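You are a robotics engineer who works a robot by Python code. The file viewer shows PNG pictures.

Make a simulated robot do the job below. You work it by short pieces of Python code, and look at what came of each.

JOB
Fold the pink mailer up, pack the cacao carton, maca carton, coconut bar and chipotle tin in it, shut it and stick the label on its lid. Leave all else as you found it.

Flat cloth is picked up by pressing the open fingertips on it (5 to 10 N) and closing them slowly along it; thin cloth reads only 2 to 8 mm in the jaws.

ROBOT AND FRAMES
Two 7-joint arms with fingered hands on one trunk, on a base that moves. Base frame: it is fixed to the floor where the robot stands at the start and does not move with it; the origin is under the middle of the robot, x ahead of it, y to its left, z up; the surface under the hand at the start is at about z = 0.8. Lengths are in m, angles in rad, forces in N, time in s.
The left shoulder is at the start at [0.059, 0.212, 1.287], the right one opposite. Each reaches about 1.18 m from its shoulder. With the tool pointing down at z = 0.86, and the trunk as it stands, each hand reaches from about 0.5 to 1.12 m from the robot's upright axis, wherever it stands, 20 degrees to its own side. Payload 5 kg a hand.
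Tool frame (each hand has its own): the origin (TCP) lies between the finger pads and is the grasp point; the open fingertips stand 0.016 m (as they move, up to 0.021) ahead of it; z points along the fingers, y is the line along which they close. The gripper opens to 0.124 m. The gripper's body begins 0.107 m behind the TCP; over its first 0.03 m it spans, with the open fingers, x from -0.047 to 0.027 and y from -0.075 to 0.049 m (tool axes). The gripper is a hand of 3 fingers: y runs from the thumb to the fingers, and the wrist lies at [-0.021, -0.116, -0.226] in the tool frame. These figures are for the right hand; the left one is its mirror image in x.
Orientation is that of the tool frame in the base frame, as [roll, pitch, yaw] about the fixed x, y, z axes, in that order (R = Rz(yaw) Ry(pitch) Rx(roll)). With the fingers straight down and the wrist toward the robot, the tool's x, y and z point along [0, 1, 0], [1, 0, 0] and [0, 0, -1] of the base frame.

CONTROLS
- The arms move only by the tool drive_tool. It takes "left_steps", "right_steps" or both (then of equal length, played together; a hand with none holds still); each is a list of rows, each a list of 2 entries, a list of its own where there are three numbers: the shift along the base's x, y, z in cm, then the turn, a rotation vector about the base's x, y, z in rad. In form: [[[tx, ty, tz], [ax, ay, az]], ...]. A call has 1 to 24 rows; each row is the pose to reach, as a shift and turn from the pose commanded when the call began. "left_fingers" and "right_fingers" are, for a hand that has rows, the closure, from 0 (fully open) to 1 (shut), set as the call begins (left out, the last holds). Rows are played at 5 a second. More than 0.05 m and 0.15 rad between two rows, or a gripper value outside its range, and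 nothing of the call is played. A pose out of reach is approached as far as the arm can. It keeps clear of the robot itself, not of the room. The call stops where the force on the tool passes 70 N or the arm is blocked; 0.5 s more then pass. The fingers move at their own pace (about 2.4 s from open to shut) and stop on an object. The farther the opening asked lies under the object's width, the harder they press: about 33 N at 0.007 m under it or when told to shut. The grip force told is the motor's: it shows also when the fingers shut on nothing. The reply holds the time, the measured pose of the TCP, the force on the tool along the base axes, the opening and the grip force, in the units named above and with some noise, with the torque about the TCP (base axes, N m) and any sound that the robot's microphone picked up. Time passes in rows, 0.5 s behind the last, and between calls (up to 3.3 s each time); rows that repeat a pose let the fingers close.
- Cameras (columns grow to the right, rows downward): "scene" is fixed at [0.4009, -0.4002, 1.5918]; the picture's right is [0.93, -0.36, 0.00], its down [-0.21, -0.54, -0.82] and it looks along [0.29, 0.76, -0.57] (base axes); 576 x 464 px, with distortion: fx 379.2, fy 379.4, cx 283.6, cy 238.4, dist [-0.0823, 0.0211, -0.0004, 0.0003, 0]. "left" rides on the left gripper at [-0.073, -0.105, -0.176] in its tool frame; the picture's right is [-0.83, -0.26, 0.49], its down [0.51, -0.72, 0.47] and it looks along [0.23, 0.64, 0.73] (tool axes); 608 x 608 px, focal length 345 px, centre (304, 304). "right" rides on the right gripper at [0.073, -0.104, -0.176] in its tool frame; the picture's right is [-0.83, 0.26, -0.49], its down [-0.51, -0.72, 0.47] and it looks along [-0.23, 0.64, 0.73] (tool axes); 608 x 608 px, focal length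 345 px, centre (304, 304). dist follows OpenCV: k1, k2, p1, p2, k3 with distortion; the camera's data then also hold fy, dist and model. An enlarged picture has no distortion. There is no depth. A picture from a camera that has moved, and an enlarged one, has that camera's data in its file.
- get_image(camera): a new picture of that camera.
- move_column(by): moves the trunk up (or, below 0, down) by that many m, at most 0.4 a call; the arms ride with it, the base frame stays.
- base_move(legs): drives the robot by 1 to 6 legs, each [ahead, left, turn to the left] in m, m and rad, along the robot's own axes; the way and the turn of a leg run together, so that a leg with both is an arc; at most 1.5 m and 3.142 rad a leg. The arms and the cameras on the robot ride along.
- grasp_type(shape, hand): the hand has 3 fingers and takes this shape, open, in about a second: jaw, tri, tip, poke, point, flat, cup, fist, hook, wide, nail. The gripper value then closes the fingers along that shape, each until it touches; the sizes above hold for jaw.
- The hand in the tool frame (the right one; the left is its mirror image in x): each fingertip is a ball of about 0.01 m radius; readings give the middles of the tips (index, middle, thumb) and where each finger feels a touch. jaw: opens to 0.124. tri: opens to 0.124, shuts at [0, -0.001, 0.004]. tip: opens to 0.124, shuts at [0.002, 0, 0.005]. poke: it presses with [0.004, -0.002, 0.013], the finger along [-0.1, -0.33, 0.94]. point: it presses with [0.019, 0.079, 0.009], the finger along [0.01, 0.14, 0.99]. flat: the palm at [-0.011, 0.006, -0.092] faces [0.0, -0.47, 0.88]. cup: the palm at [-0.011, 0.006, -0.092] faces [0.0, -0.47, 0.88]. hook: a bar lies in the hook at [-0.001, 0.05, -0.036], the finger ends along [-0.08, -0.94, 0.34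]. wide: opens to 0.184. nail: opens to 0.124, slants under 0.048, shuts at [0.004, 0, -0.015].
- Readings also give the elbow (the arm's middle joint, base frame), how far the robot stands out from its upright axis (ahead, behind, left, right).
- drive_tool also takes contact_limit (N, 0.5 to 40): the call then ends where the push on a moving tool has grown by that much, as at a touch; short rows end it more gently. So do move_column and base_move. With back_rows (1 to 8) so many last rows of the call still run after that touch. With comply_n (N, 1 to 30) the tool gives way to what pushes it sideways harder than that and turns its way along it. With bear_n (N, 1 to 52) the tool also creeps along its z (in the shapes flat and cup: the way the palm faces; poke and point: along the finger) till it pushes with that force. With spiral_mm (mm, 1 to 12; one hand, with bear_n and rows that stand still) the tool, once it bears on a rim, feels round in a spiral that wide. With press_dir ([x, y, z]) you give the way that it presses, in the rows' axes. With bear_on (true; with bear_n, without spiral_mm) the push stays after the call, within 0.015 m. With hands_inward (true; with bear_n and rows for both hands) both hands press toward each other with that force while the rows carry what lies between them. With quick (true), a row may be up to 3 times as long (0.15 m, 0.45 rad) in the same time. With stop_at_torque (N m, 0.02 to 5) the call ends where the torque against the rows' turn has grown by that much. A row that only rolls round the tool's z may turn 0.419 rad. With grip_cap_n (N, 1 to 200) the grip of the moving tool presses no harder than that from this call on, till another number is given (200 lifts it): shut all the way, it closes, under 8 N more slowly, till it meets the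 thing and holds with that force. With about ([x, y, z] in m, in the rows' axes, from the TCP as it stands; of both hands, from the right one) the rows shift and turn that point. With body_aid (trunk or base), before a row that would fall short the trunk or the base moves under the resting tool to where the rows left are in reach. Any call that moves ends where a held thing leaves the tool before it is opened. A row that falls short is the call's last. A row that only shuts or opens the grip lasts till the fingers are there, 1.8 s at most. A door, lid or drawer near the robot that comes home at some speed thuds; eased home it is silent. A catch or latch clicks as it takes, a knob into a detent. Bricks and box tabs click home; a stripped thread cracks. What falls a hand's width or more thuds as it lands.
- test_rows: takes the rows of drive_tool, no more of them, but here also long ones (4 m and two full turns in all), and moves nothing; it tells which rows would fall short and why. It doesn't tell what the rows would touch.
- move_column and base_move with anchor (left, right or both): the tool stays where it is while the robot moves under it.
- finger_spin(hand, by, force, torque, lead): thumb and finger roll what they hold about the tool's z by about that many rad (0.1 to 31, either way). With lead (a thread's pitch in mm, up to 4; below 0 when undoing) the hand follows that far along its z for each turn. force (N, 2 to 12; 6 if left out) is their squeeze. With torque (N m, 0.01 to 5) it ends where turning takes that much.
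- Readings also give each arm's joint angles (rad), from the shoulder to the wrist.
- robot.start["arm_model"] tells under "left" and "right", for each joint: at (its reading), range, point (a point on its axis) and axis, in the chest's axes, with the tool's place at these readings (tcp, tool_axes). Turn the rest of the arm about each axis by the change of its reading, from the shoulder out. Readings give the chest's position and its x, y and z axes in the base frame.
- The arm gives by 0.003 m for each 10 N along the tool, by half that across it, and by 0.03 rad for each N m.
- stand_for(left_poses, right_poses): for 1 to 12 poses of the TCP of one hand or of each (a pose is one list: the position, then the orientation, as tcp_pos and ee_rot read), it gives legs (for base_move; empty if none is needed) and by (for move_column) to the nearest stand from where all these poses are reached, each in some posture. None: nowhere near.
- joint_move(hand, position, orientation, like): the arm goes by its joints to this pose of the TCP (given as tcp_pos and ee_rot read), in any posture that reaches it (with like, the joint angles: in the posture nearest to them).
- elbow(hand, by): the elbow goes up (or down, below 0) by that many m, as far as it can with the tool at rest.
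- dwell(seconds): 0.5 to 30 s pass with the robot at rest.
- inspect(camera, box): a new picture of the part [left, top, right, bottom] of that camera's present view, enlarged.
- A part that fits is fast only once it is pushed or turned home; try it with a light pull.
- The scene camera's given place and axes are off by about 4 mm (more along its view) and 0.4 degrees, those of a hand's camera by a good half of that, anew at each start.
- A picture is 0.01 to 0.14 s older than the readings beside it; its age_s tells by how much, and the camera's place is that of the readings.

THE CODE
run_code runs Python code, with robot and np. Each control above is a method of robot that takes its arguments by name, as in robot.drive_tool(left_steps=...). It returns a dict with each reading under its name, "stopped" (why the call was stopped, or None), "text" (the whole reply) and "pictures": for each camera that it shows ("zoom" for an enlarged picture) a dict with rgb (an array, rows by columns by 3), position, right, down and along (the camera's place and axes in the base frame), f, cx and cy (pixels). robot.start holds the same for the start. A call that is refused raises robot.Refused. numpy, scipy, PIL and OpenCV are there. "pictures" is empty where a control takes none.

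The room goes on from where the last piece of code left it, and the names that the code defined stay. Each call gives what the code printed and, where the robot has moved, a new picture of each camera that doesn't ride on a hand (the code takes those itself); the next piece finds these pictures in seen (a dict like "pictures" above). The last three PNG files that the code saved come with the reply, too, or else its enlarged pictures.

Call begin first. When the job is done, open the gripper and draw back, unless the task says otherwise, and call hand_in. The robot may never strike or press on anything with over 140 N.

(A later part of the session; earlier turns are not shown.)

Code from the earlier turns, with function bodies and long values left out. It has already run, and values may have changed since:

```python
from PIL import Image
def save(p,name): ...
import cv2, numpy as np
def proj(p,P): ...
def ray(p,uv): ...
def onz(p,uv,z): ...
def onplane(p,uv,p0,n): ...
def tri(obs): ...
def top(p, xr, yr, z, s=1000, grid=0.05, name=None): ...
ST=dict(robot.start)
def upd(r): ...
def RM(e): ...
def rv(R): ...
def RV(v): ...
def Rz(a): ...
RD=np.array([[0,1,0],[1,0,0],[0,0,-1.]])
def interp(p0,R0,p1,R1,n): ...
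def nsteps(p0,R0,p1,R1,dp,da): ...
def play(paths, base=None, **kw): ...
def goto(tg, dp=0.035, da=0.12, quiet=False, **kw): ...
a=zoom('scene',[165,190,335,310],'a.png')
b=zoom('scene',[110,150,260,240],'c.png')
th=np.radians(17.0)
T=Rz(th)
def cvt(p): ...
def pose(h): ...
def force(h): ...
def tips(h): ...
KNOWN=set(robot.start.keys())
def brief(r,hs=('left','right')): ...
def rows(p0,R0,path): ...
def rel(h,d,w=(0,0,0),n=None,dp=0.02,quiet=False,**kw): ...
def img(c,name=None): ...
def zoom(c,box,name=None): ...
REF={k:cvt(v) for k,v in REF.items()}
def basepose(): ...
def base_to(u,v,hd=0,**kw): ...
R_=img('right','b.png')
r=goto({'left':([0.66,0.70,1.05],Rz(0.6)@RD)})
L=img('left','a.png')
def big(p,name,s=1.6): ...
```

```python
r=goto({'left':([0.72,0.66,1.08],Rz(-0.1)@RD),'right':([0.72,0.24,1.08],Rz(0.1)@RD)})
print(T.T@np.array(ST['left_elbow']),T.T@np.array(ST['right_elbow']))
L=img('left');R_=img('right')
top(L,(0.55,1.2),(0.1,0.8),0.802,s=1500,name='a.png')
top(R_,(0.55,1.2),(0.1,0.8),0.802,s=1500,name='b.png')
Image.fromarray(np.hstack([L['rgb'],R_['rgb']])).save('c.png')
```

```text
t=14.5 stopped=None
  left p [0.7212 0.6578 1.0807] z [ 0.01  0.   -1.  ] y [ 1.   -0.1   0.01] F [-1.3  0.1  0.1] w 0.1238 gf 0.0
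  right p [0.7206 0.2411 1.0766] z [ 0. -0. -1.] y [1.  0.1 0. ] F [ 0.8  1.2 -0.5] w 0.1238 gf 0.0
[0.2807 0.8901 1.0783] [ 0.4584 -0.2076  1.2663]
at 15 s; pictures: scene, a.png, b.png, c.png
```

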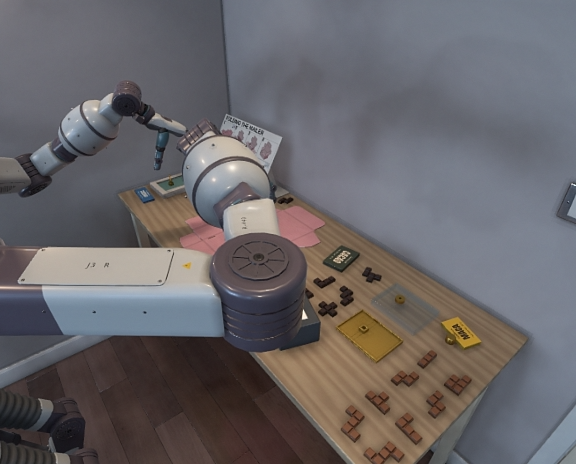

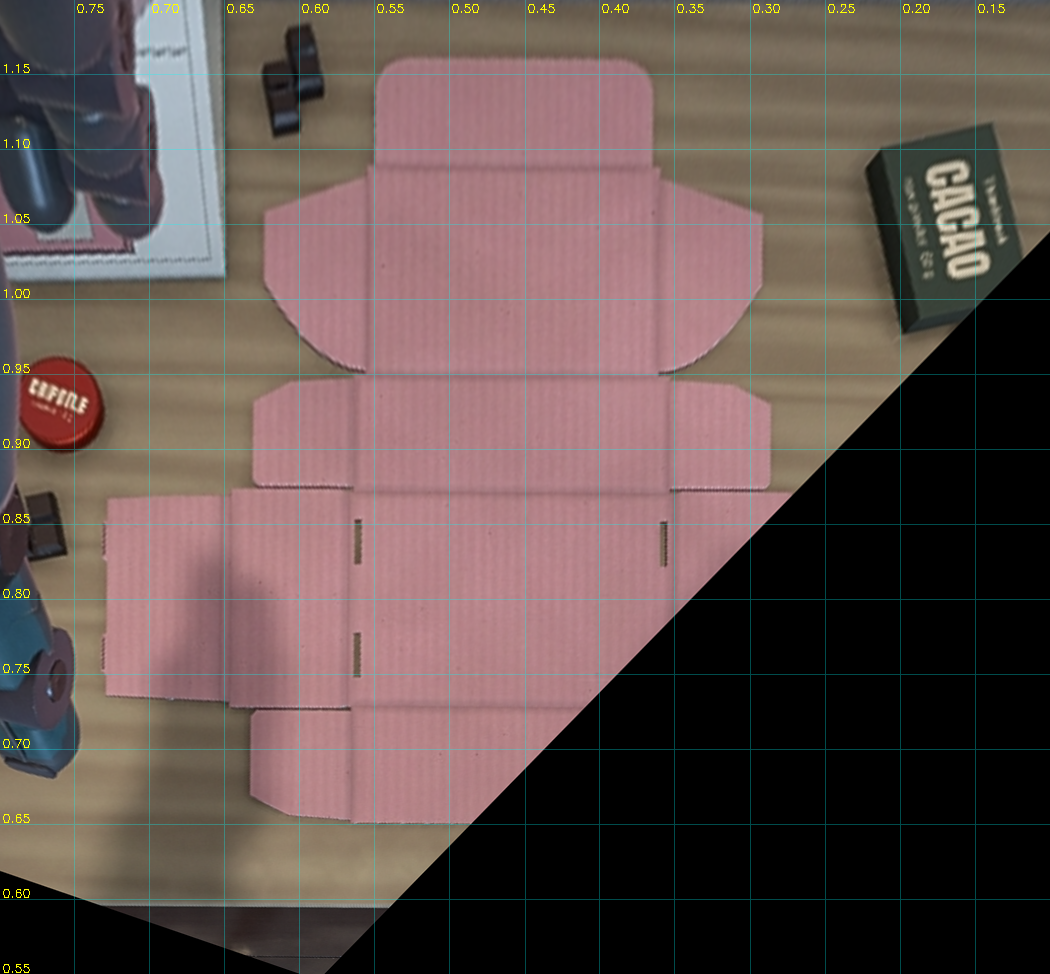

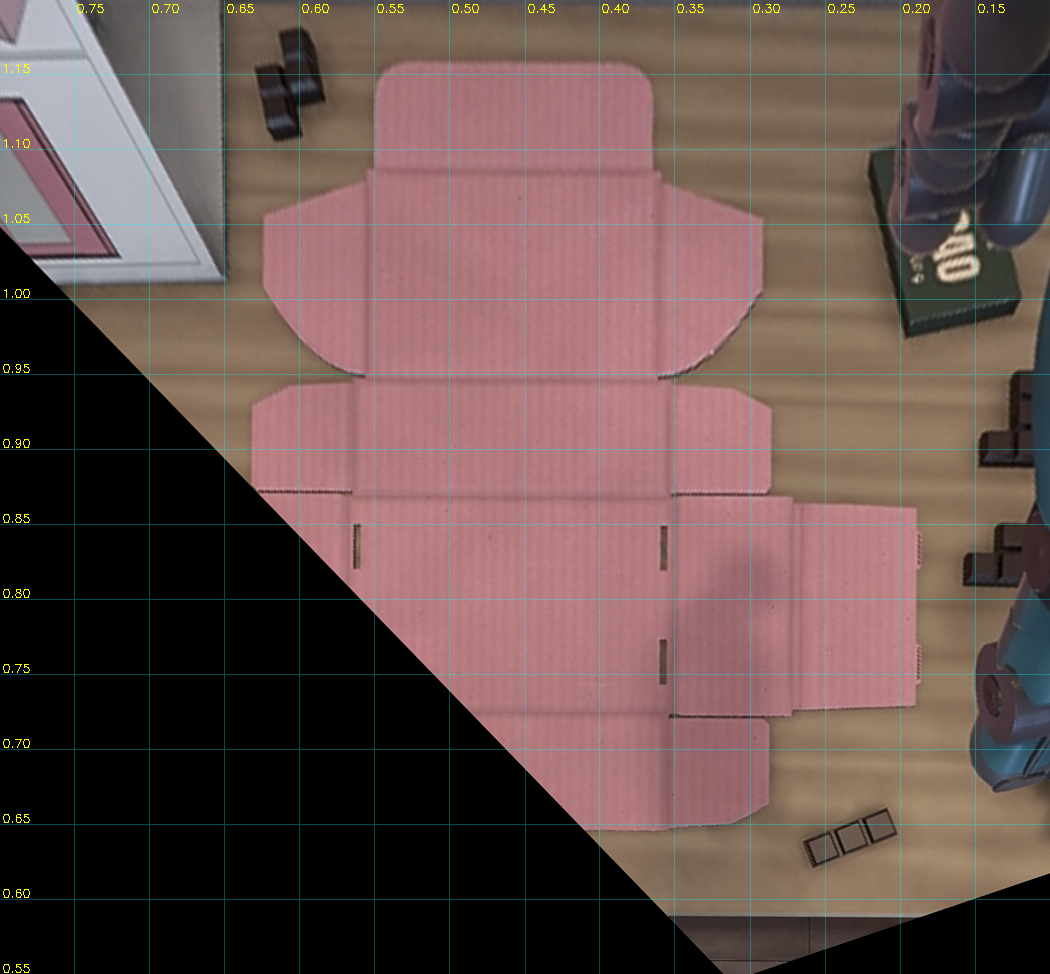

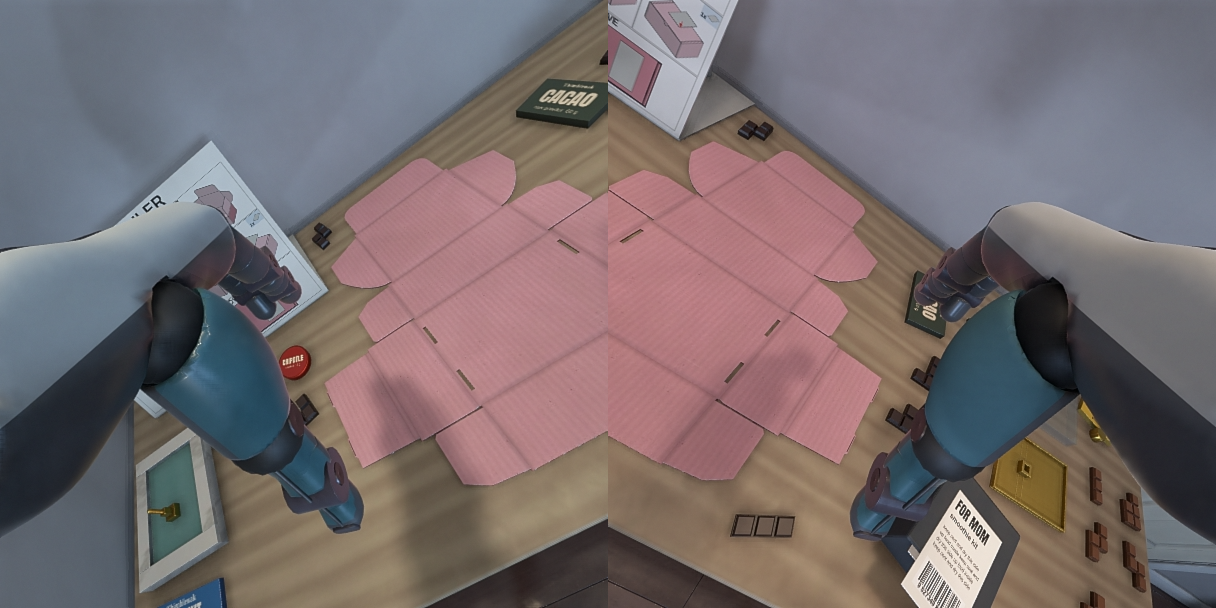

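```python
L3=L;R3=R_
r=goto({'left':([0.66,0.66,0.95],RV([0,-0.5,0])@RD),'right':([0.80,0.42,1.0],Rz(0.9)@RD)})
print(T.T@np.array(ST['left_elbow']),T.T@np.array(ST['right_elbow']))
L=img('left','a.png')
print(proj(L,tips('right')))
```

```text
t=16.5 stopped=None
  left p [0.6589 0.6594 0.9505] z [ 0.47  0.   -0.88] y [0.88 0.   0.47] F [0.2 0.4 0.9] w 0.1239 gf 0.1
  right p [0.7985 0.4196 1.0005] z [ 0. -0. -1.] y [ 0.62  0.79 -0.  ] F [-0.7 -0.6  0.1] w 0.1238 gf 0.1
[0.0725 0.8832 0.9921] [ 0.5306 -0.0705  1.2268]
[[437.2281 137.7486]
 [445.0292 129.7396]
 [656.3569  13.1909]]
at 16 s; pictures: scene, a.png
```

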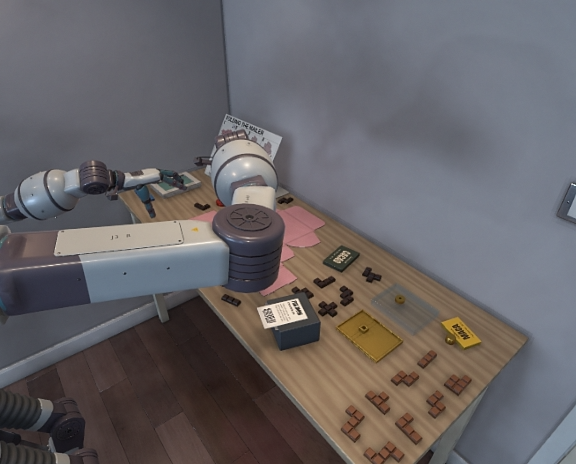

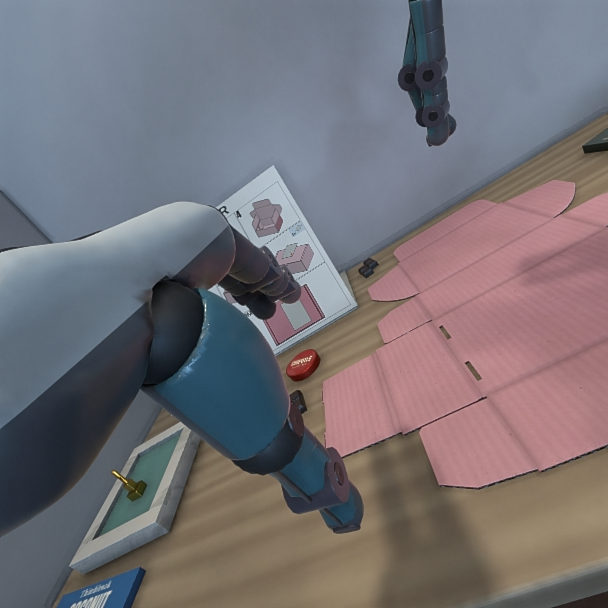

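```python
CAM={}
for h,p in (('left',L),('right',img('right'))):
    tp,tR=pose(h)
    CAM[h]=dict(position=tR.T@(p['position']-tp),right=tR.T@p['right'],down=tR.T@p['down'],along=tR.T@p['along'],f=p['f'],cx=p['cx'],cy=p['cy'])
print(CAM)
def camat(h,p,R):
    c=CAM[h]; return dict(position=np.array(p)+R@c['position'],right=R@c['right'],down=R@c['down'],along=R@c['along'],f=c['f'],cx=c['cx'],cy=c['cy'])
pL=np.array([0.64,0.66,0.99]);RL=Rz(-0.25)@RV([0,-0.75,0])@RD
pR=np.array([0.88,0.43,0.95]);RR=Rz(1.0)@RD
c=camat('left',pL,RL); print(c['position'])
print(proj(c,pR+np.array([[0,0.07,0],[0,-0.07,0],[0,0,-0.11],[0,-0.116,-0.226]])@RR.T))
r=goto({'left':(pL,RL),'right':(pR,RR)})
print(T.T@np.array(ST['left_elbow']),T.T@np.array(ST['right_elbow']))
L=img('left','a.png')
```

```text
{'left': {'position': array([-0.0725, -0.104 , -0.1769]), 'right': array([-0.8303, -0.2628,  0.4913]), 'down': array([ 0.5076, -0.7205,  0.4724]), 'along': array([0.2298, 0.6417, 0.7317]), 'f': 345.3, 'cx': 304.0, 'cy': 304.0}, 'right': {'position': array([ 0.0735, -0.1053, -0.1764]), 'right': array([-0.8293,  0.2613, -0.494 ]), 'down': array([-0.5075, -0.722 ,  0.4702]), 'along': array([-0.2339,  0.6407,  0.7314]), 'f': 345.3, 'cx': 304.0, 'cy': 304.0}}
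[0.4315 0.6385 1.0485]
[[405.588  280.1347]
 [508.1584 228.3145]
 [410.755  184.2983]
 [452.9331  28.014 ]]
t=18.0 stopped=None
  left p [0.6413 0.6614 0.9892] z [ 0.66 -0.17 -0.73] y [ 0.71 -0.18  0.68] F [-0.3  0.2  0.1] w 0.1239 gf 0.0
  right p [0.8816 0.4288 0.9505] z [-0. -0. -1.] y [ 0.54  0.84 -0.  ] F [-0.4  0.2 -0.9] w 0.1238 gf 0.2
[0.0057 0.9139 1.0343] [ 0.54   -0.0082  1.1975]
at 18 s; pictures: scene, a.png
```

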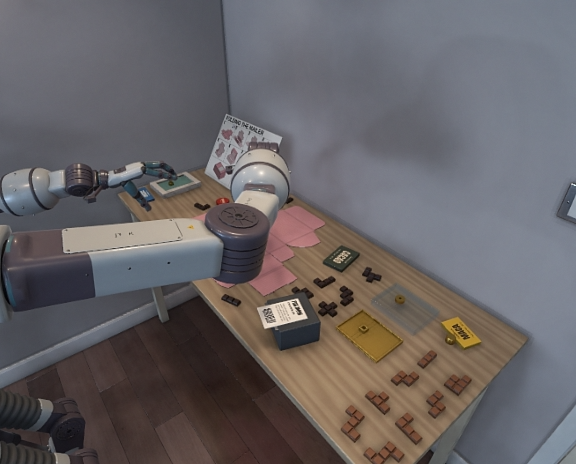

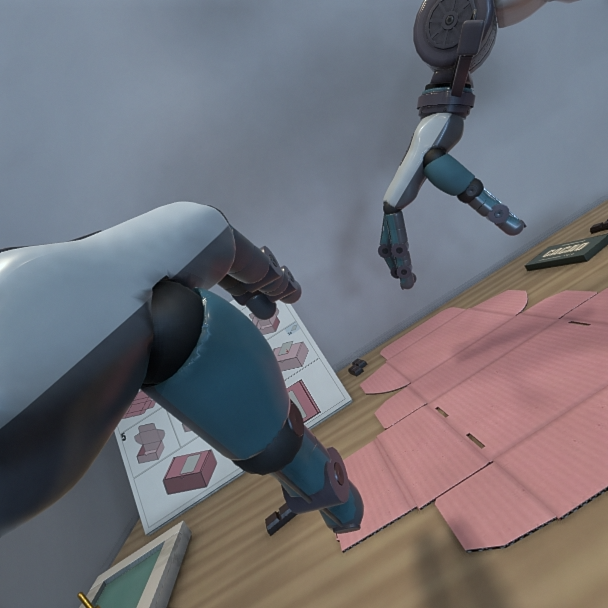

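```python
def planeview(p,O,ax,ay,xr,yr,s=2000,grid=0.02,txt=None):
    # picture right = ax, picture down = ay
    W=int((xr[1]-xr[0])*s);H=int((yr[1]-yr[0])*s)
    a=xr[0]+(np.arange(W)+.5)/s;b=yr[0]+(np.arange(H)+.5)/s
    A,B=np.meshgrid(a,b)
    P=np.array(O)+A.reshape(-1,1)*np.array(ax)+B.reshape(-1,1)*np.array(ay)
    uv=proj(p,P).reshape(H,W,2).astype(np.float32)
    im=np.ascontiguousarray(cv2.remap(p['rgb'],uv[...,0]-.5,uv[...,1]-.5,cv2.INTER_CUBIC))
    ov=im.copy()
    if grid:
        for x in np.arange(np.ceil(xr[0]/grid-1e-6)*grid,xr[1],grid):
            c=int((x-xr[0])*s);cv2.line(ov,(c,0),(c,H),(0,255,255),1)
        for y in np.arange(np.ceil(yr[0]/grid-1e-6)*grid,yr[1],grid):
            c=int((y-yr[0])*s);cv2.line(ov,(0,c),(W,c),(0,255,255),1)
        im=cv2.addWeighted(im,0.75,ov,0.25,0)
        for x in np.arange(np.ceil(xr[0]/grid-1e-6)*grid,xr[1],grid):
            cv2.putText(im,'%d'%round(x*1000),(int((x-xr[0])*s)+1,10),0,0.35,(255,255,0),1)
        for y in np.arange(np.ceil(yr[0]/grid-1e-6)*grid,yr[1],grid):
            cv2.putText(im,'%d'%round(y*1000),(1,int((y-yr[0])*s)-1),0,0.35,(255,255,0),1)
    if txt: cv2.putText(im,txt,(30,H-10),0,0.6,(255,255,255),2)
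    return im
def fingers(h,c,n=1,**kw):
    return upd(robot.drive_tool(**{h+'_steps':[[[0,0,0],[0,0,0]]]*n,h+'_fingers':float(c)},**kw))
def shape(h,s): return upd(robot.grasp_type(shape=s,hand=h))
def handview(txt):
    z=zoom('left',[350,90,570,310]); p,R=pose('right')
    print(txt,ST['right_grip_width'],ST['right_fingertips'])
    return planeview(z,p,-R[:,1],R[:,2],(-0.12,0.12),(-0.18,0.04),s=2000,txt=txt)
ims=[]
ims.append(handview('jaw0'))
fingers('right',0.5,3); ims.append(handview('jaw.5'))
fingers('right',1,4); ims.append(handview('jaw1'))
shape('right','nail'); ims.append(handview('nail0'))
fingers('right',0.65,4); ims.append(handview('nail.65'))
fingers('right',1,4); ims.append(handview('nail1'))
Image.fromarray(np.vstack([np.hstack(ims[:3]),np.hstack(ims[3:])])).save('a.png')
ims=[]
for s in ('poke','point','flat','hook','fist','wide'):
    shape('right',s); ims.append(handview(s))
Image.fromarray(np.vstack([np.hstack(ims[:3]),np.hstack(ims[3:])])).save('b.png')
shape('right','nail'); fingers('right',0.7,4)
z=zoom('left',[420,220,500,300],'c.png')
```

```text
jaw0 0.1238 [[0.0089, 0.0714, 0.0042], [-0.0155, 0.0716, 0.0054], [-0.0004, -0.0718, 0.0021]]
jaw.5 0.0618 [[0.008, 0.0399, 0.0053], [-0.0149, 0.0413, 0.0051], [0.0004, -0.0421, 0.0045]]
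jaw1 0.0001 [[0.0101, 0.0045, 0.0047], [-0.015, 0.0024, 0.0036], [-0.0002, -0.0049, 0.0017]]
nail0 0.1163 [[0.0017, 0.0679, 0.0035], [-0.0124, -0.0063, -0.0532], [-0.001, -0.0658, 0.0043]]
nail.65 0.0434 [[0.0041, 0.0303, -0.0153], [-0.0127, -0.004, -0.0571], [0.0037, -0.0322, -0.0176]]
nail1 0.0 [[0.0062, 0.0064, -0.014], [-0.0126, -0.004, -0.0641], [0.0035, -0.0081, -0.0171]]
poke 0.0 [[0.0042, 0.0079, 0.0058], [-0.0128, -0.0041, -0.0548], [0.0182, 0.001, -0.0438]]
point 0.0 [[0.0189, 0.0825, -0.002], [-0.0137, -0.009, -0.0635], [0.0238, 0.0402, -0.0315]]
flat 0.1188 [[0.0152, 0.1139, -0.026], [-0.0145, 0.1214, -0.014], [0.0529, 0.0703, -0.0588]]
hook 0.0401 [[0.0118, 0.0434, -0.0189], [-0.0153, 0.0521, -0.0086], [0.0611, 0.0599, -0.0527]]
fist 0.0001 [[0.009, -0.007, -0.0684], [-0.0129, -0.0088, -0.0658], [0.028, 0.0246, -0.0213]]
wide 0.1523 [[0.0089, 0.0938, -0.0145], [-0.0147, 0.0966, -0.016], [0.0032, -0.0962, -0.0117]]
at 42 s; pictures: scene, a.png, b.png, c.png
```

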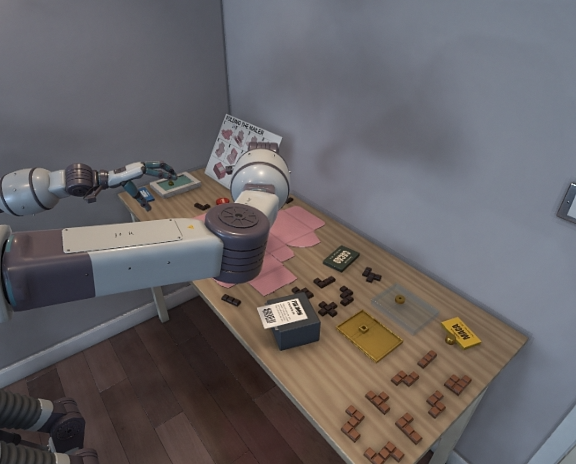

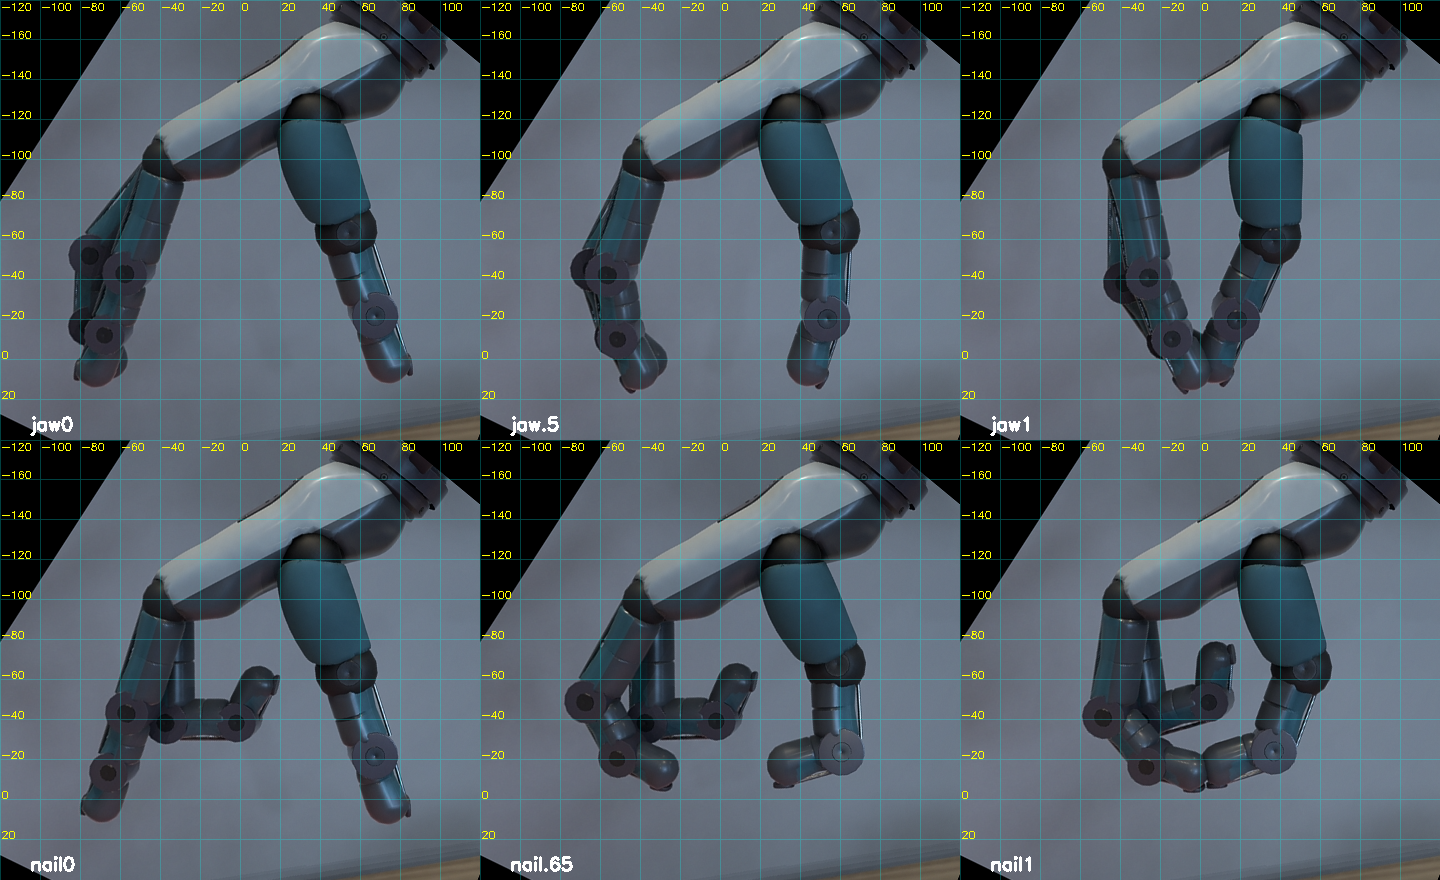

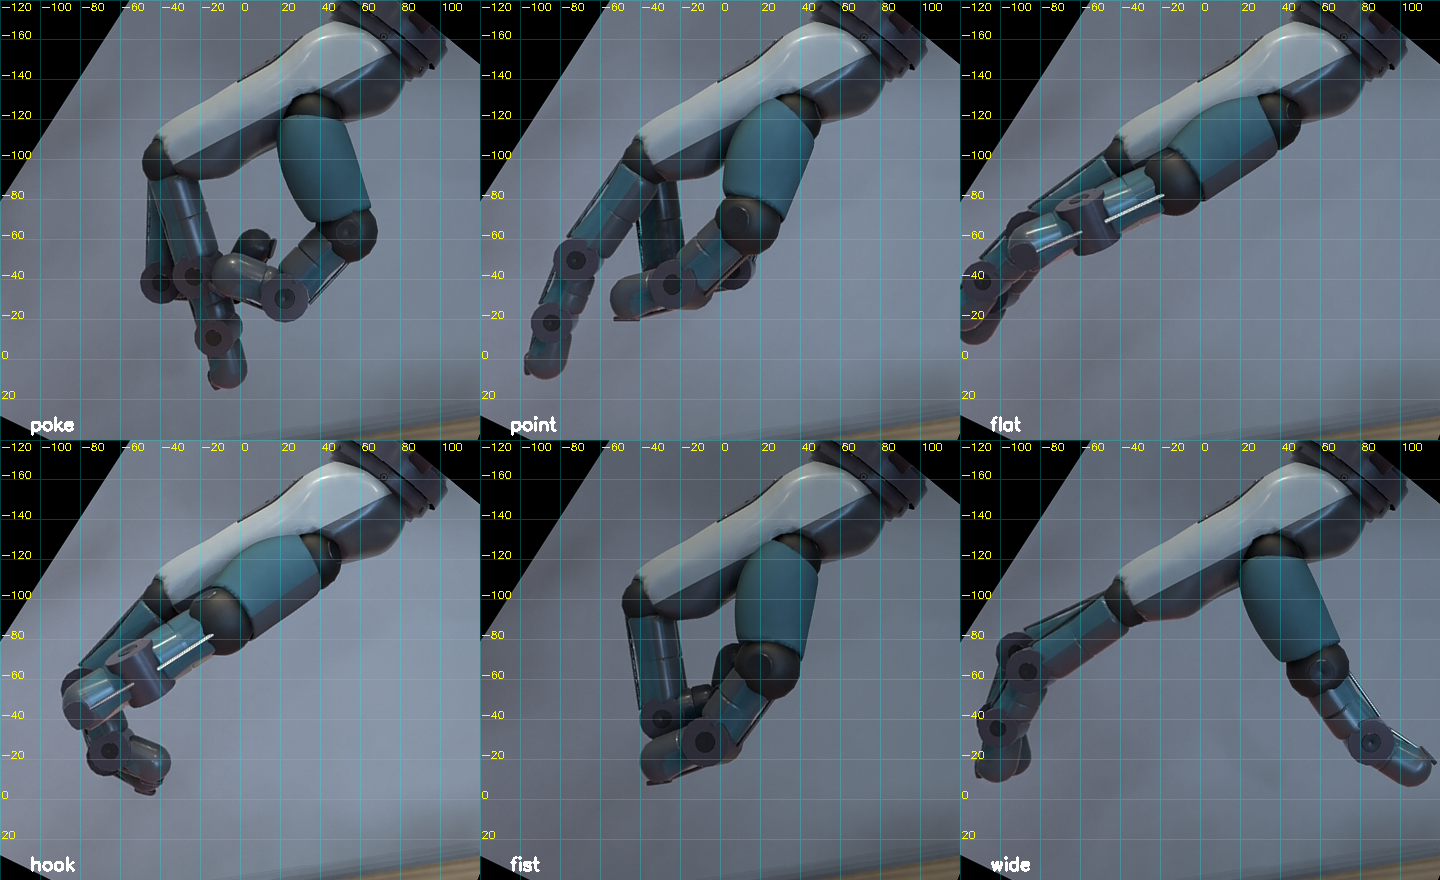

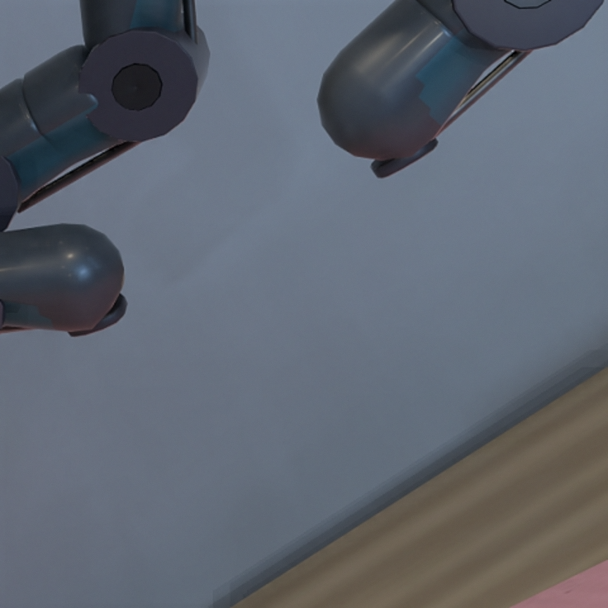

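```python
z=zoom('left',[430,470,560,570],'a.png')
shape('right','fist')
r=goto({'left':([0.74,0.66,0.98],Rz(-0.9)@RD),'right':([0.66,0.38,0.90],RD)})
shape('left','poke')
print(ST['right_fingertips'],ST['left_fingertips'])
img('right','b.png');img('left','c.png')
print(T.T@np.array(ST['left_elbow']),T.T@np.array(ST['right_elbow']))
```

```text
t=46.9 stopped=None
  left p [0.738  0.6597 0.9808] z [-0. -0. -1.] y [ 0.62 -0.79 -0.  ] F [ 0.3  0.  -0.2] w 0.1239 gf 0.0
  right p [0.6594 0.3827 0.9045] z [ 0.  0. -1.] y [ 1. -0.  0.] F [-0.3  0.7 -0.8] w 0.0000 gf 0.1
[[0.008, -0.006, -0.0704], [-0.0141, -0.0092, -0.0687], [0.0269, 0.0205, -0.0221]] [[-0.0039, 0.0086, 0.0052], [0.0125, -0.0045, -0.0515], [-0.0138, 0.0011, -0.0457]]
[0.2784 0.9135 1.1205] [ 0.5054 -0.0796  1.1436]
at 48 s; pictures: scene, a.png, b.png, c.png
```

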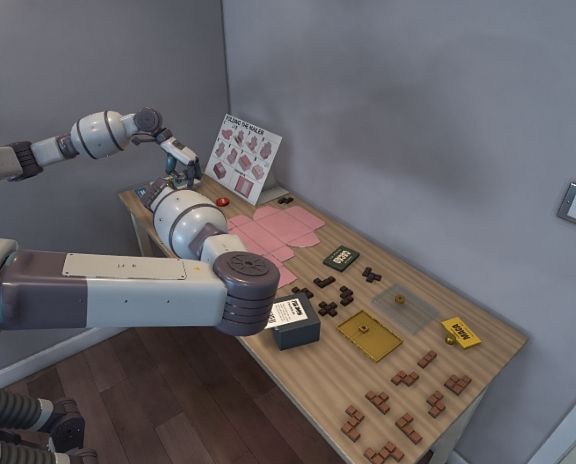

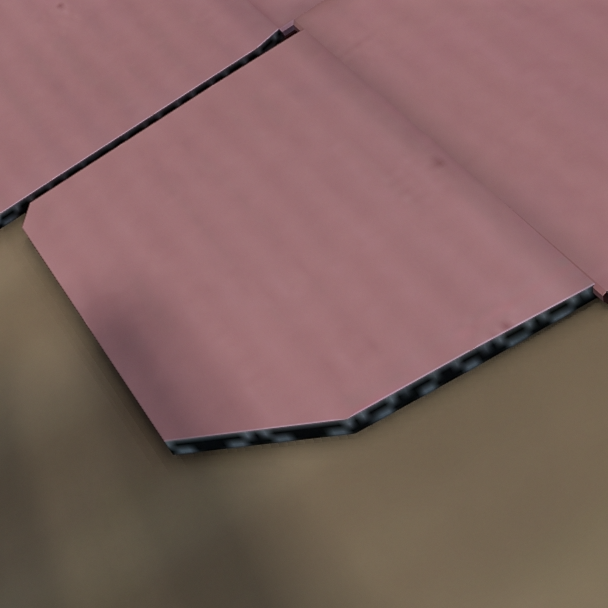

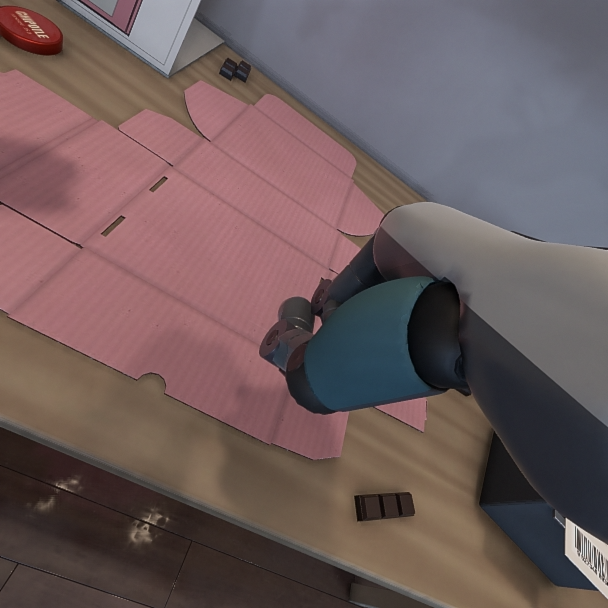

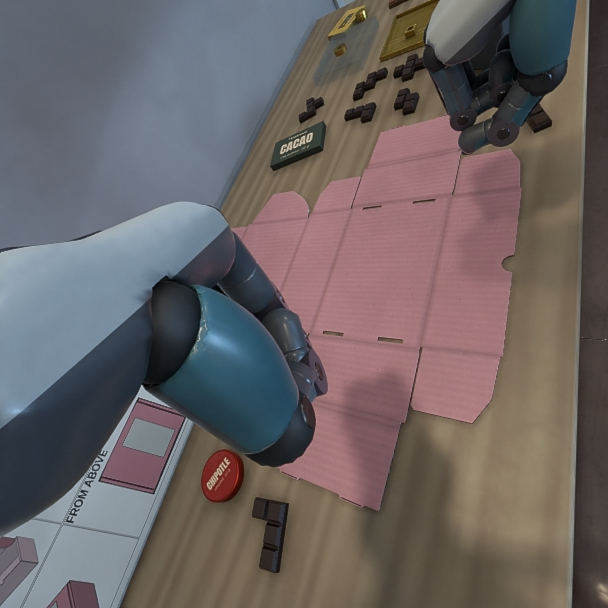

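```python
def tipgo(h,i,P,R,off=None):
    # tool position that puts fingertip i (0 index,1 middle,2 thumb) at P
    t=np.array(ST[h+'_fingertips'][i]) if off is None else np.array(off)
    return np.array(P,float)-R@t
def touch(h,d,lim=3,step=0.002,**kw):
    n=min(24,max(1,int(np.ceil(np.linalg.norm(d)/step))))
    return rel(h,d,n=n,contact_limit=lim,**kw)
def elb(): print('elbows',np.round(T.T@np.array(ST['left_elbow']),3),np.round(T.T@np.array(ST['right_elbow']),3))
RLh=Rz(-1.3)@RD
r=goto({'left':(tipgo('left',0,[0.835,0.535,0.85],RLh),RLh),'right':(tipgo('right',2,[0.622,0.41,0.85],RD),RD)}); elb()
r=goto({'left':(tipgo('left',0,[0.835,0.535,0.825],RLh),RLh),'right':(tipgo('right',2,[0.622,0.41,0.825],RD),RD)})
r=touch('left',[0,0,-0.025]); print(tips('left')[0]); print(r['text'])
r=touch('right',[0,0,-0.025]); print(tips('right')[2])
img('left','a.png');img('right','b.png')
```

```text
t=50.8 stopped=None
  left p [0.8375 0.5452 0.8559] z [-0.01  0.   -1.  ] y [ 0.27 -0.96 -0.  ] F [ 0.2  0.3 -0.2] w 0.0000 gf 0.1
  right p [0.6005 0.381  0.8276] z [-0.  0. -1.] y [ 1.  0. -0.] F [-0.  -0.1  0.2] w 0.0000 gf 0.0
elbows [0.4   0.782 1.058] [ 0.489 -0.079  1.1  ]
t=51.6 stopped=None
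  left p [0.8382 0.5367 0.8276] z [ 0.01  0.   -1.  ] y [ 0.26 -0.96  0.  ] F [-0.2 -0.9 -0.6] w 0.0000 gf 0.0
  right p [0.6019 0.3833 0.8031] z [-0.  0. -1.] y [ 1.  0. -0.] F [-0.6  0.5 -0.2] w 0.0000 gf 0.0
t=53.8 stopped=stopped in row 8 (left hand): the force on the tool changed by as much as was asked; the commanded pose now lies on the row's line, as far along as the tool got
  left p [0.8399 0.5348 0.8176] z [ 0.01  0.   -1.  ] y [ 0.26 -0.96 -0.  ] F [ 0.1 -0.6  0.1] w 0.0000 gf 0.1
  + stopped in row 8 (left hand): the force on the tool changed by as much as was asked; the commanded pose now lies on the row's line, as far along as the tool got
[0.8353 0.5324 0.8141]
time_s: 53.8
left_tcp_pos: [0.6468, 0.757, 0.8176]
left_ee_rot: [-3.14, -0.009, 0.564]
left_wrist_force: [0.3, -0.5, 0.1]
left_wrist_torque: [0.01, -0.03, -0.01]
left_grip_width: 0.0
left_grasp_force: 0.1
left_shape: poke
left_fingertips: [[-0.0051, 0.0011, 0.0035], [0.0125, -0.0046, -0.0577], [-0.0087, -0.0047, -0.0507]]
left_joint angles: [1.267, 0.627, -0.812, 1.194, 1.499, -1.257, -1.051]
left_elbow: [0.1608, 0.8534, 1.0467]
right_tcp_pos: [0.4638, 0.5425, 0.8029]
right_ee_rot: [-3.14, -0.001, 1.868]
right_wrist_force: [0.9, -0.7, 0.6]
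right_wrist_torque: [-0.01, 0.03, 0.0]
right_grip_width: 0.0
right_grasp_force: 0.0
right_shape: fist
right_fingertips: [[0.008, -0.006, -0.0704], [-0.0141, -0.0092, -0.0687], [0.0269, 0.0205, -0.0221]]
right_joint angles: [1.525, 0.424, -1.702, 2.007, 0.428, -1.531, 1.688]
right_elbow: [0.4827, 0.0701, 1.0874]
left joints allow a turn about the tool's z of: [1.92, -3.84]
trunk travel left (down, up): [-0.477, 0.087]
robot x, y, heading: [-0.0736, 0.2897, 0.299]
stands out: [0.869, 0.26, 0.564, 0.45]
chest position: [-0.0297, 0.3012, 1.2939]
chest axes: [[0.8811, 0.2729, -0.3862], [-0.2958, 0.9552, 0.0], [0.369, 0.1143, 0.9224]]
stopped in row 8 (left hand): the force on the tool changed by as much as was asked; the commanded pose now lies on the row's line, as far along as the tool got
t=56.3 stopped=stopped in row 10 (right hand): the force on the tool changed by as much as was asked; the commanded pose now lies on the row's line, as far along as the tool got
  right p [0.6026 0.3839 0.7877] z [-0.  0. -1.] y [ 1.  0. -0.] F [-0.2  0.8  0.9] w 0.0000 gf 0.0
  + right_touch: [None, None, [0.0214, 0.0192, -0.0129]]
  + stopped in row 10 (right hand): the force on the tool changed by as much as was asked; the commanded pose now lies on the row's line, as far along as the tool got
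[0.6241 0.4105 0.8121]
at 56 s; pictures: scene, a.png, b.png
```

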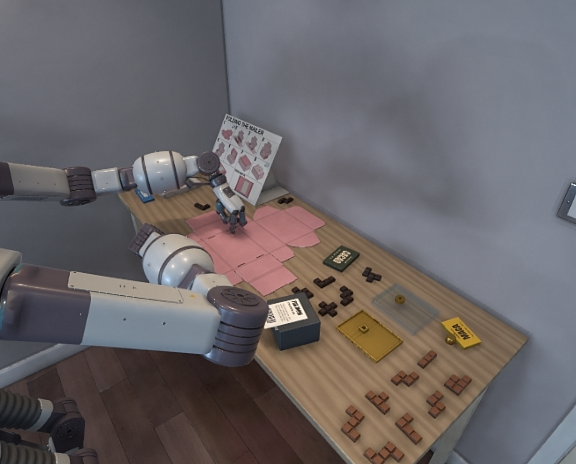

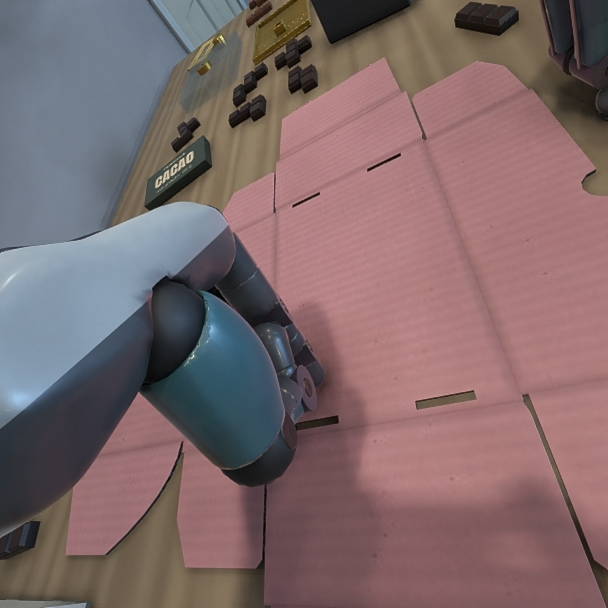

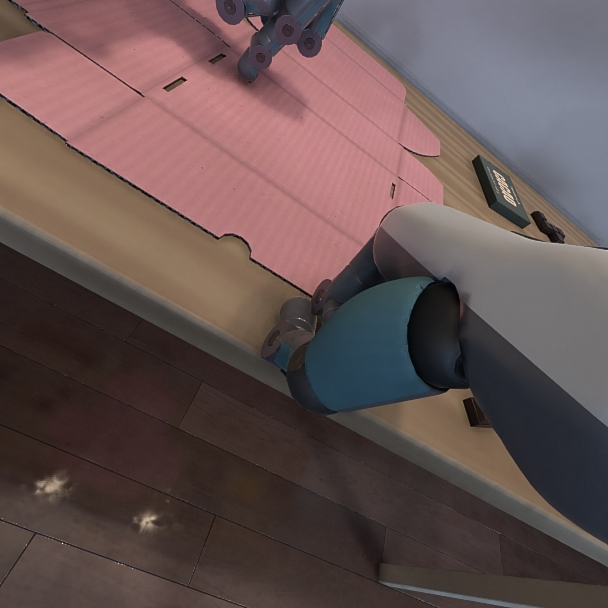

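```python
def bear(h,n,rowsn=6,on=True,d=(0,0,-1),**kw):
    r=upd(robot.drive_tool(**{h+'_steps':[[[0,0,0],[0,0,0]]]*rowsn},bear_n=n,press_dir=[float(x) for x in T@np.array(d,float)],**({'bear_on':True} if on else {}),**kw))
    brief(r,(h,)); return r
r=bear('left',6); print(tips('left')[0],ST['left_fingertips'])
r=rel('right',[0,0,-0.001],n=2); print(tips('right')[2],ST['right_fingertips'])
z=zoom('right',[240,250,360,370],'a.png')
r=touch('right',[0.03,0,0],lim=2.5); print(tips('right')[2],ST['right_fingertips'])
z=zoom('right',[240,250,360,370],'b.png')
img('left','c.png')
```

```text
t=58.0 stopped=None
  left p [0.8397 0.5347 0.8182] z [ 0.01  0.   -1.  ] y [ 0.27 -0.96  0.  ] F [0.4 0.1 4.5] w 0.0000 gf 0.1
  + left_mean force: [1.07, 0.37, 5.74]
  + left_still pressing with: 6
  + left_touch: [[-0.0077, 0.0048, 0.0153], None, None]
  + right_mean force: [-0.16, 0.61, 1.67]
  + right_touch: [None, None, [0.0201, 0.0208, -0.015]]
[0.8359 0.5328 0.8136] [[-0.0042, 0.0008, 0.0046], [0.0125, -0.0046, -0.0577], [-0.009, -0.0041, -0.0498]]
t=58.9 stopped=None
  right p [0.6022 0.3827 0.7879] z [-0.  0. -1.] y [ 1.  0. -0.] F [-0.7 -0.4  2.3] w 0.0000 gf 0.0
  + left_still pressing with: 6
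  + left_touch: [[-0.0088, 0.0066, 0.0145], None, None]
  + right_touch: [None, None, [0.0204, 0.0203, -0.0141]]
[0.6232 0.4078 0.8105] [[0.0078, -0.0053, -0.0706], [-0.0141, -0.0092, -0.0687], [0.0252, 0.021, -0.0226]]
t=61.2 stopped=stopped in row 9 (right hand): the force on the tool changed by as much as was asked; the commanded pose now lies on the row's line, as far along as the tool got
  right p [0.6167 0.3837 0.7864] z [ 0.  0. -1.] y [ 1. -0.  0.] F [ 0.9 -0.6  1.3] w 0.0000 gf 0.0
  + left_still pressing with: 6
  + left_touch: [[-0.0084, 0.0045, 0.0151], None, None]
  + right_touch: [None, None, [0.0196, 0.0213, -0.0154]]
  + stopped in row 9 (right hand): the force on the tool changed by as much as was asked; the commanded pose now lies on the row's line, as far along as the tool got
[0.6385 0.4084 0.8106] [[0.0078, -0.0053, -0.0706], [-0.0141, -0.0092, -0.0687], [0.0249, 0.0218, -0.024]]
at 61 s; pictures: scene, a.png, b.png, c.png
```

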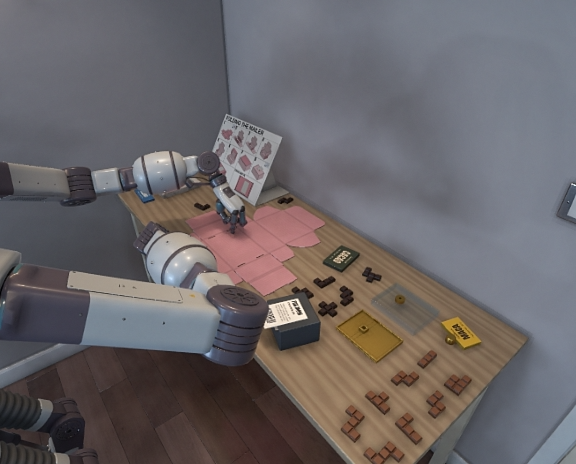

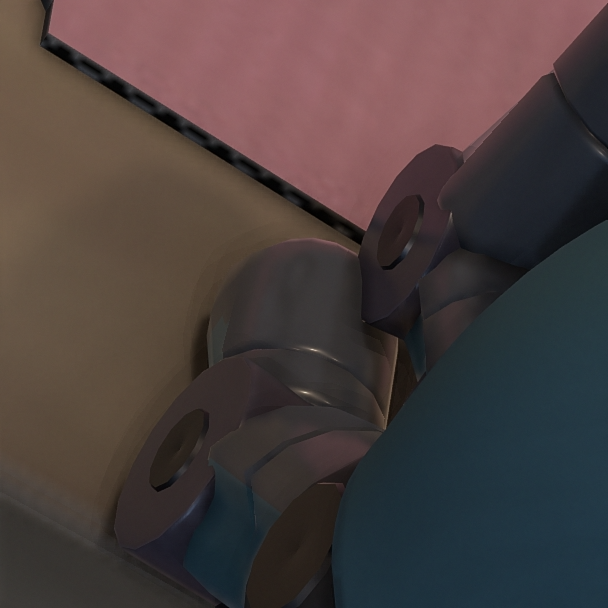

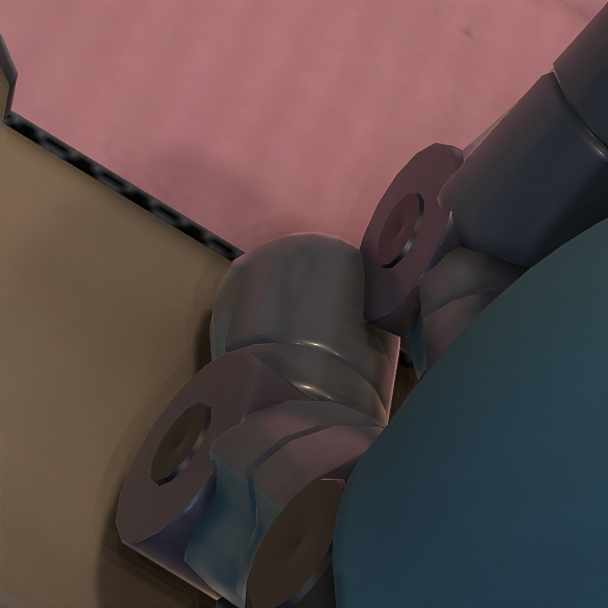

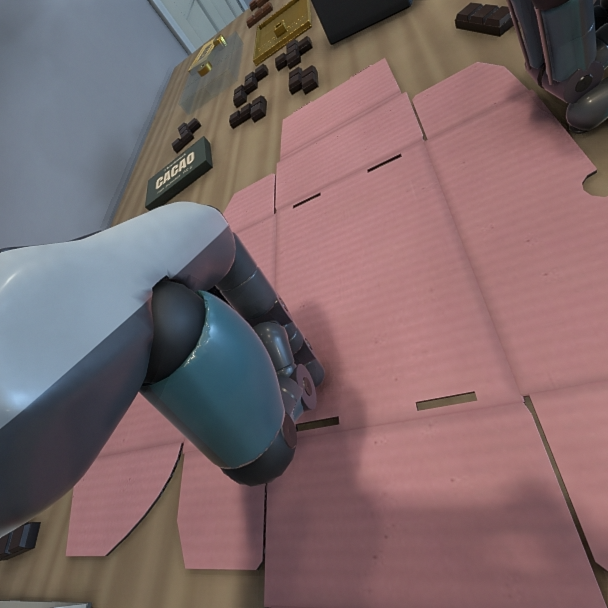

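```python
ims=[]
for i in range(3):
    r=rel('right',[0.003,0,0],n=3); print(tips('right')[2],ST['right_fingertips'][2])
    ims.append(zoom('left',[530,70,608,148])['rgb'])
    if force('right')[0]<-3: break
Image.fromarray(np.hstack(ims)).save('a.png')
```

```text
t=62.2 stopped=None
  right p [0.6188 0.3823 0.7876] z [ 0.  0. -1.] y [ 1. -0.  0.] F [-0.8  1.   2.9] w 0.0000 gf 0.0
  + left_still pressing with: 6
  + left_touch: [[-0.0081, 0.0048, 0.0146], None, None]
  + right_touch: [None, None, [0.0201, 0.0192, -0.0152]]
[0.6392 0.4072 0.8116] [0.025, 0.0204, -0.0238]
t=63.3 stopped=None
  right p [0.6211 0.3836 0.7876] z [ 0.  0. -1.] y [1. 0. 0.] F [-3.1 -1.   2. ] w 0.0000 gf 0.1
  + left_still pressing with: 6
  + left_touch: [[-0.0078, 0.0062, 0.0149], None, None]
  + right_touch: [None, None, [0.0192, 0.0244, -0.0132]]
[0.6419 0.4085 0.8106] [0.025, 0.0209, -0.0229]
at 63 s; pictures: scene, a.png
```

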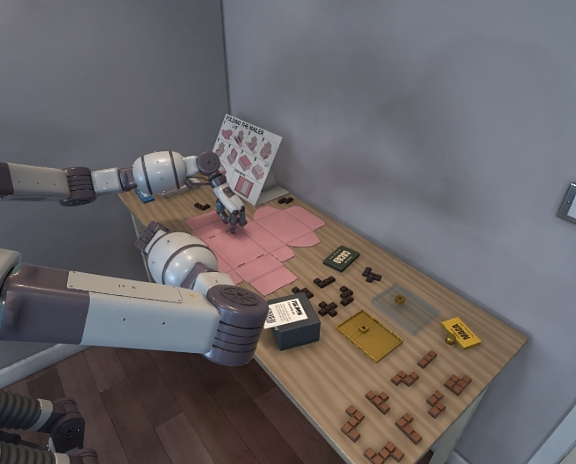

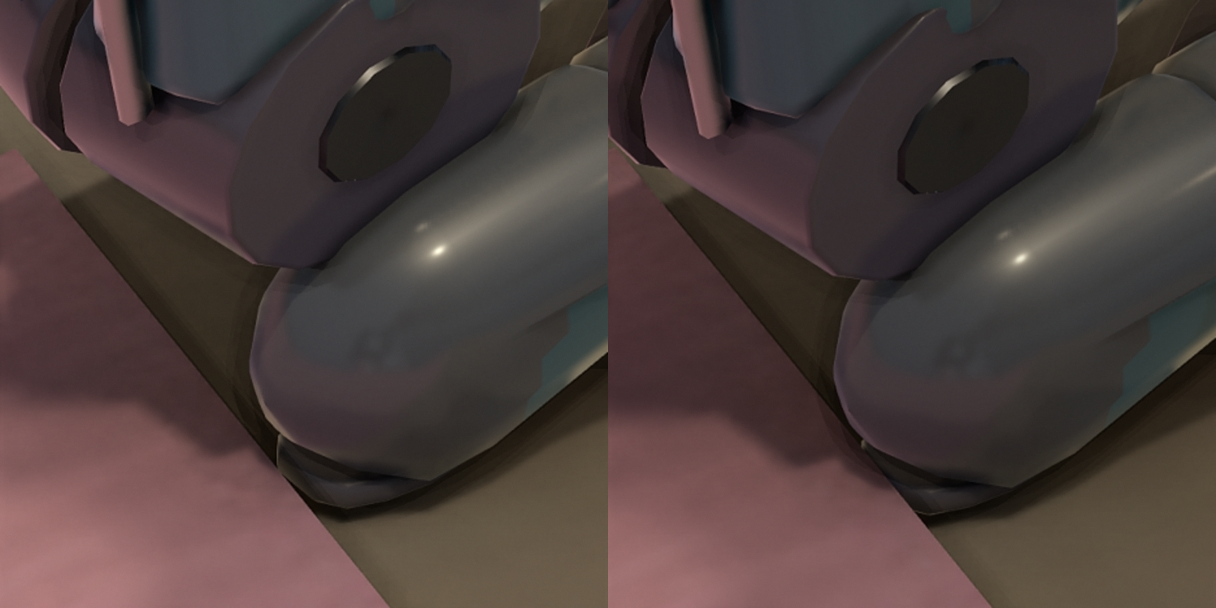

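```python
r=rel('right',[0.0015,0,0.012],n=6); print(tips('right')[2],ST['right_fingertips'][2])
a=zoom('left',[500,40,608,148])['rgb'];b=zoom('right',[100,150,400,450])['rgb']
Image.fromarray(np.hstack([a,b])).save('a.png')
```

```text
t=64.8 stopped=None
  right p [0.6239 0.3842 0.7987] z [-0.  0. -1.] y [ 1.  0. -0.] F [ 0.2  0.6 -0.6] w 0.0000 gf 0.1
  + left_still pressing with: 6
  + left_touch: [[-0.0078, 0.0059, 0.0152], None, None]
[0.6448 0.4096 0.8216] [0.0254, 0.0209, -0.0229]
at 65 s; pictures: scene, a.png
```

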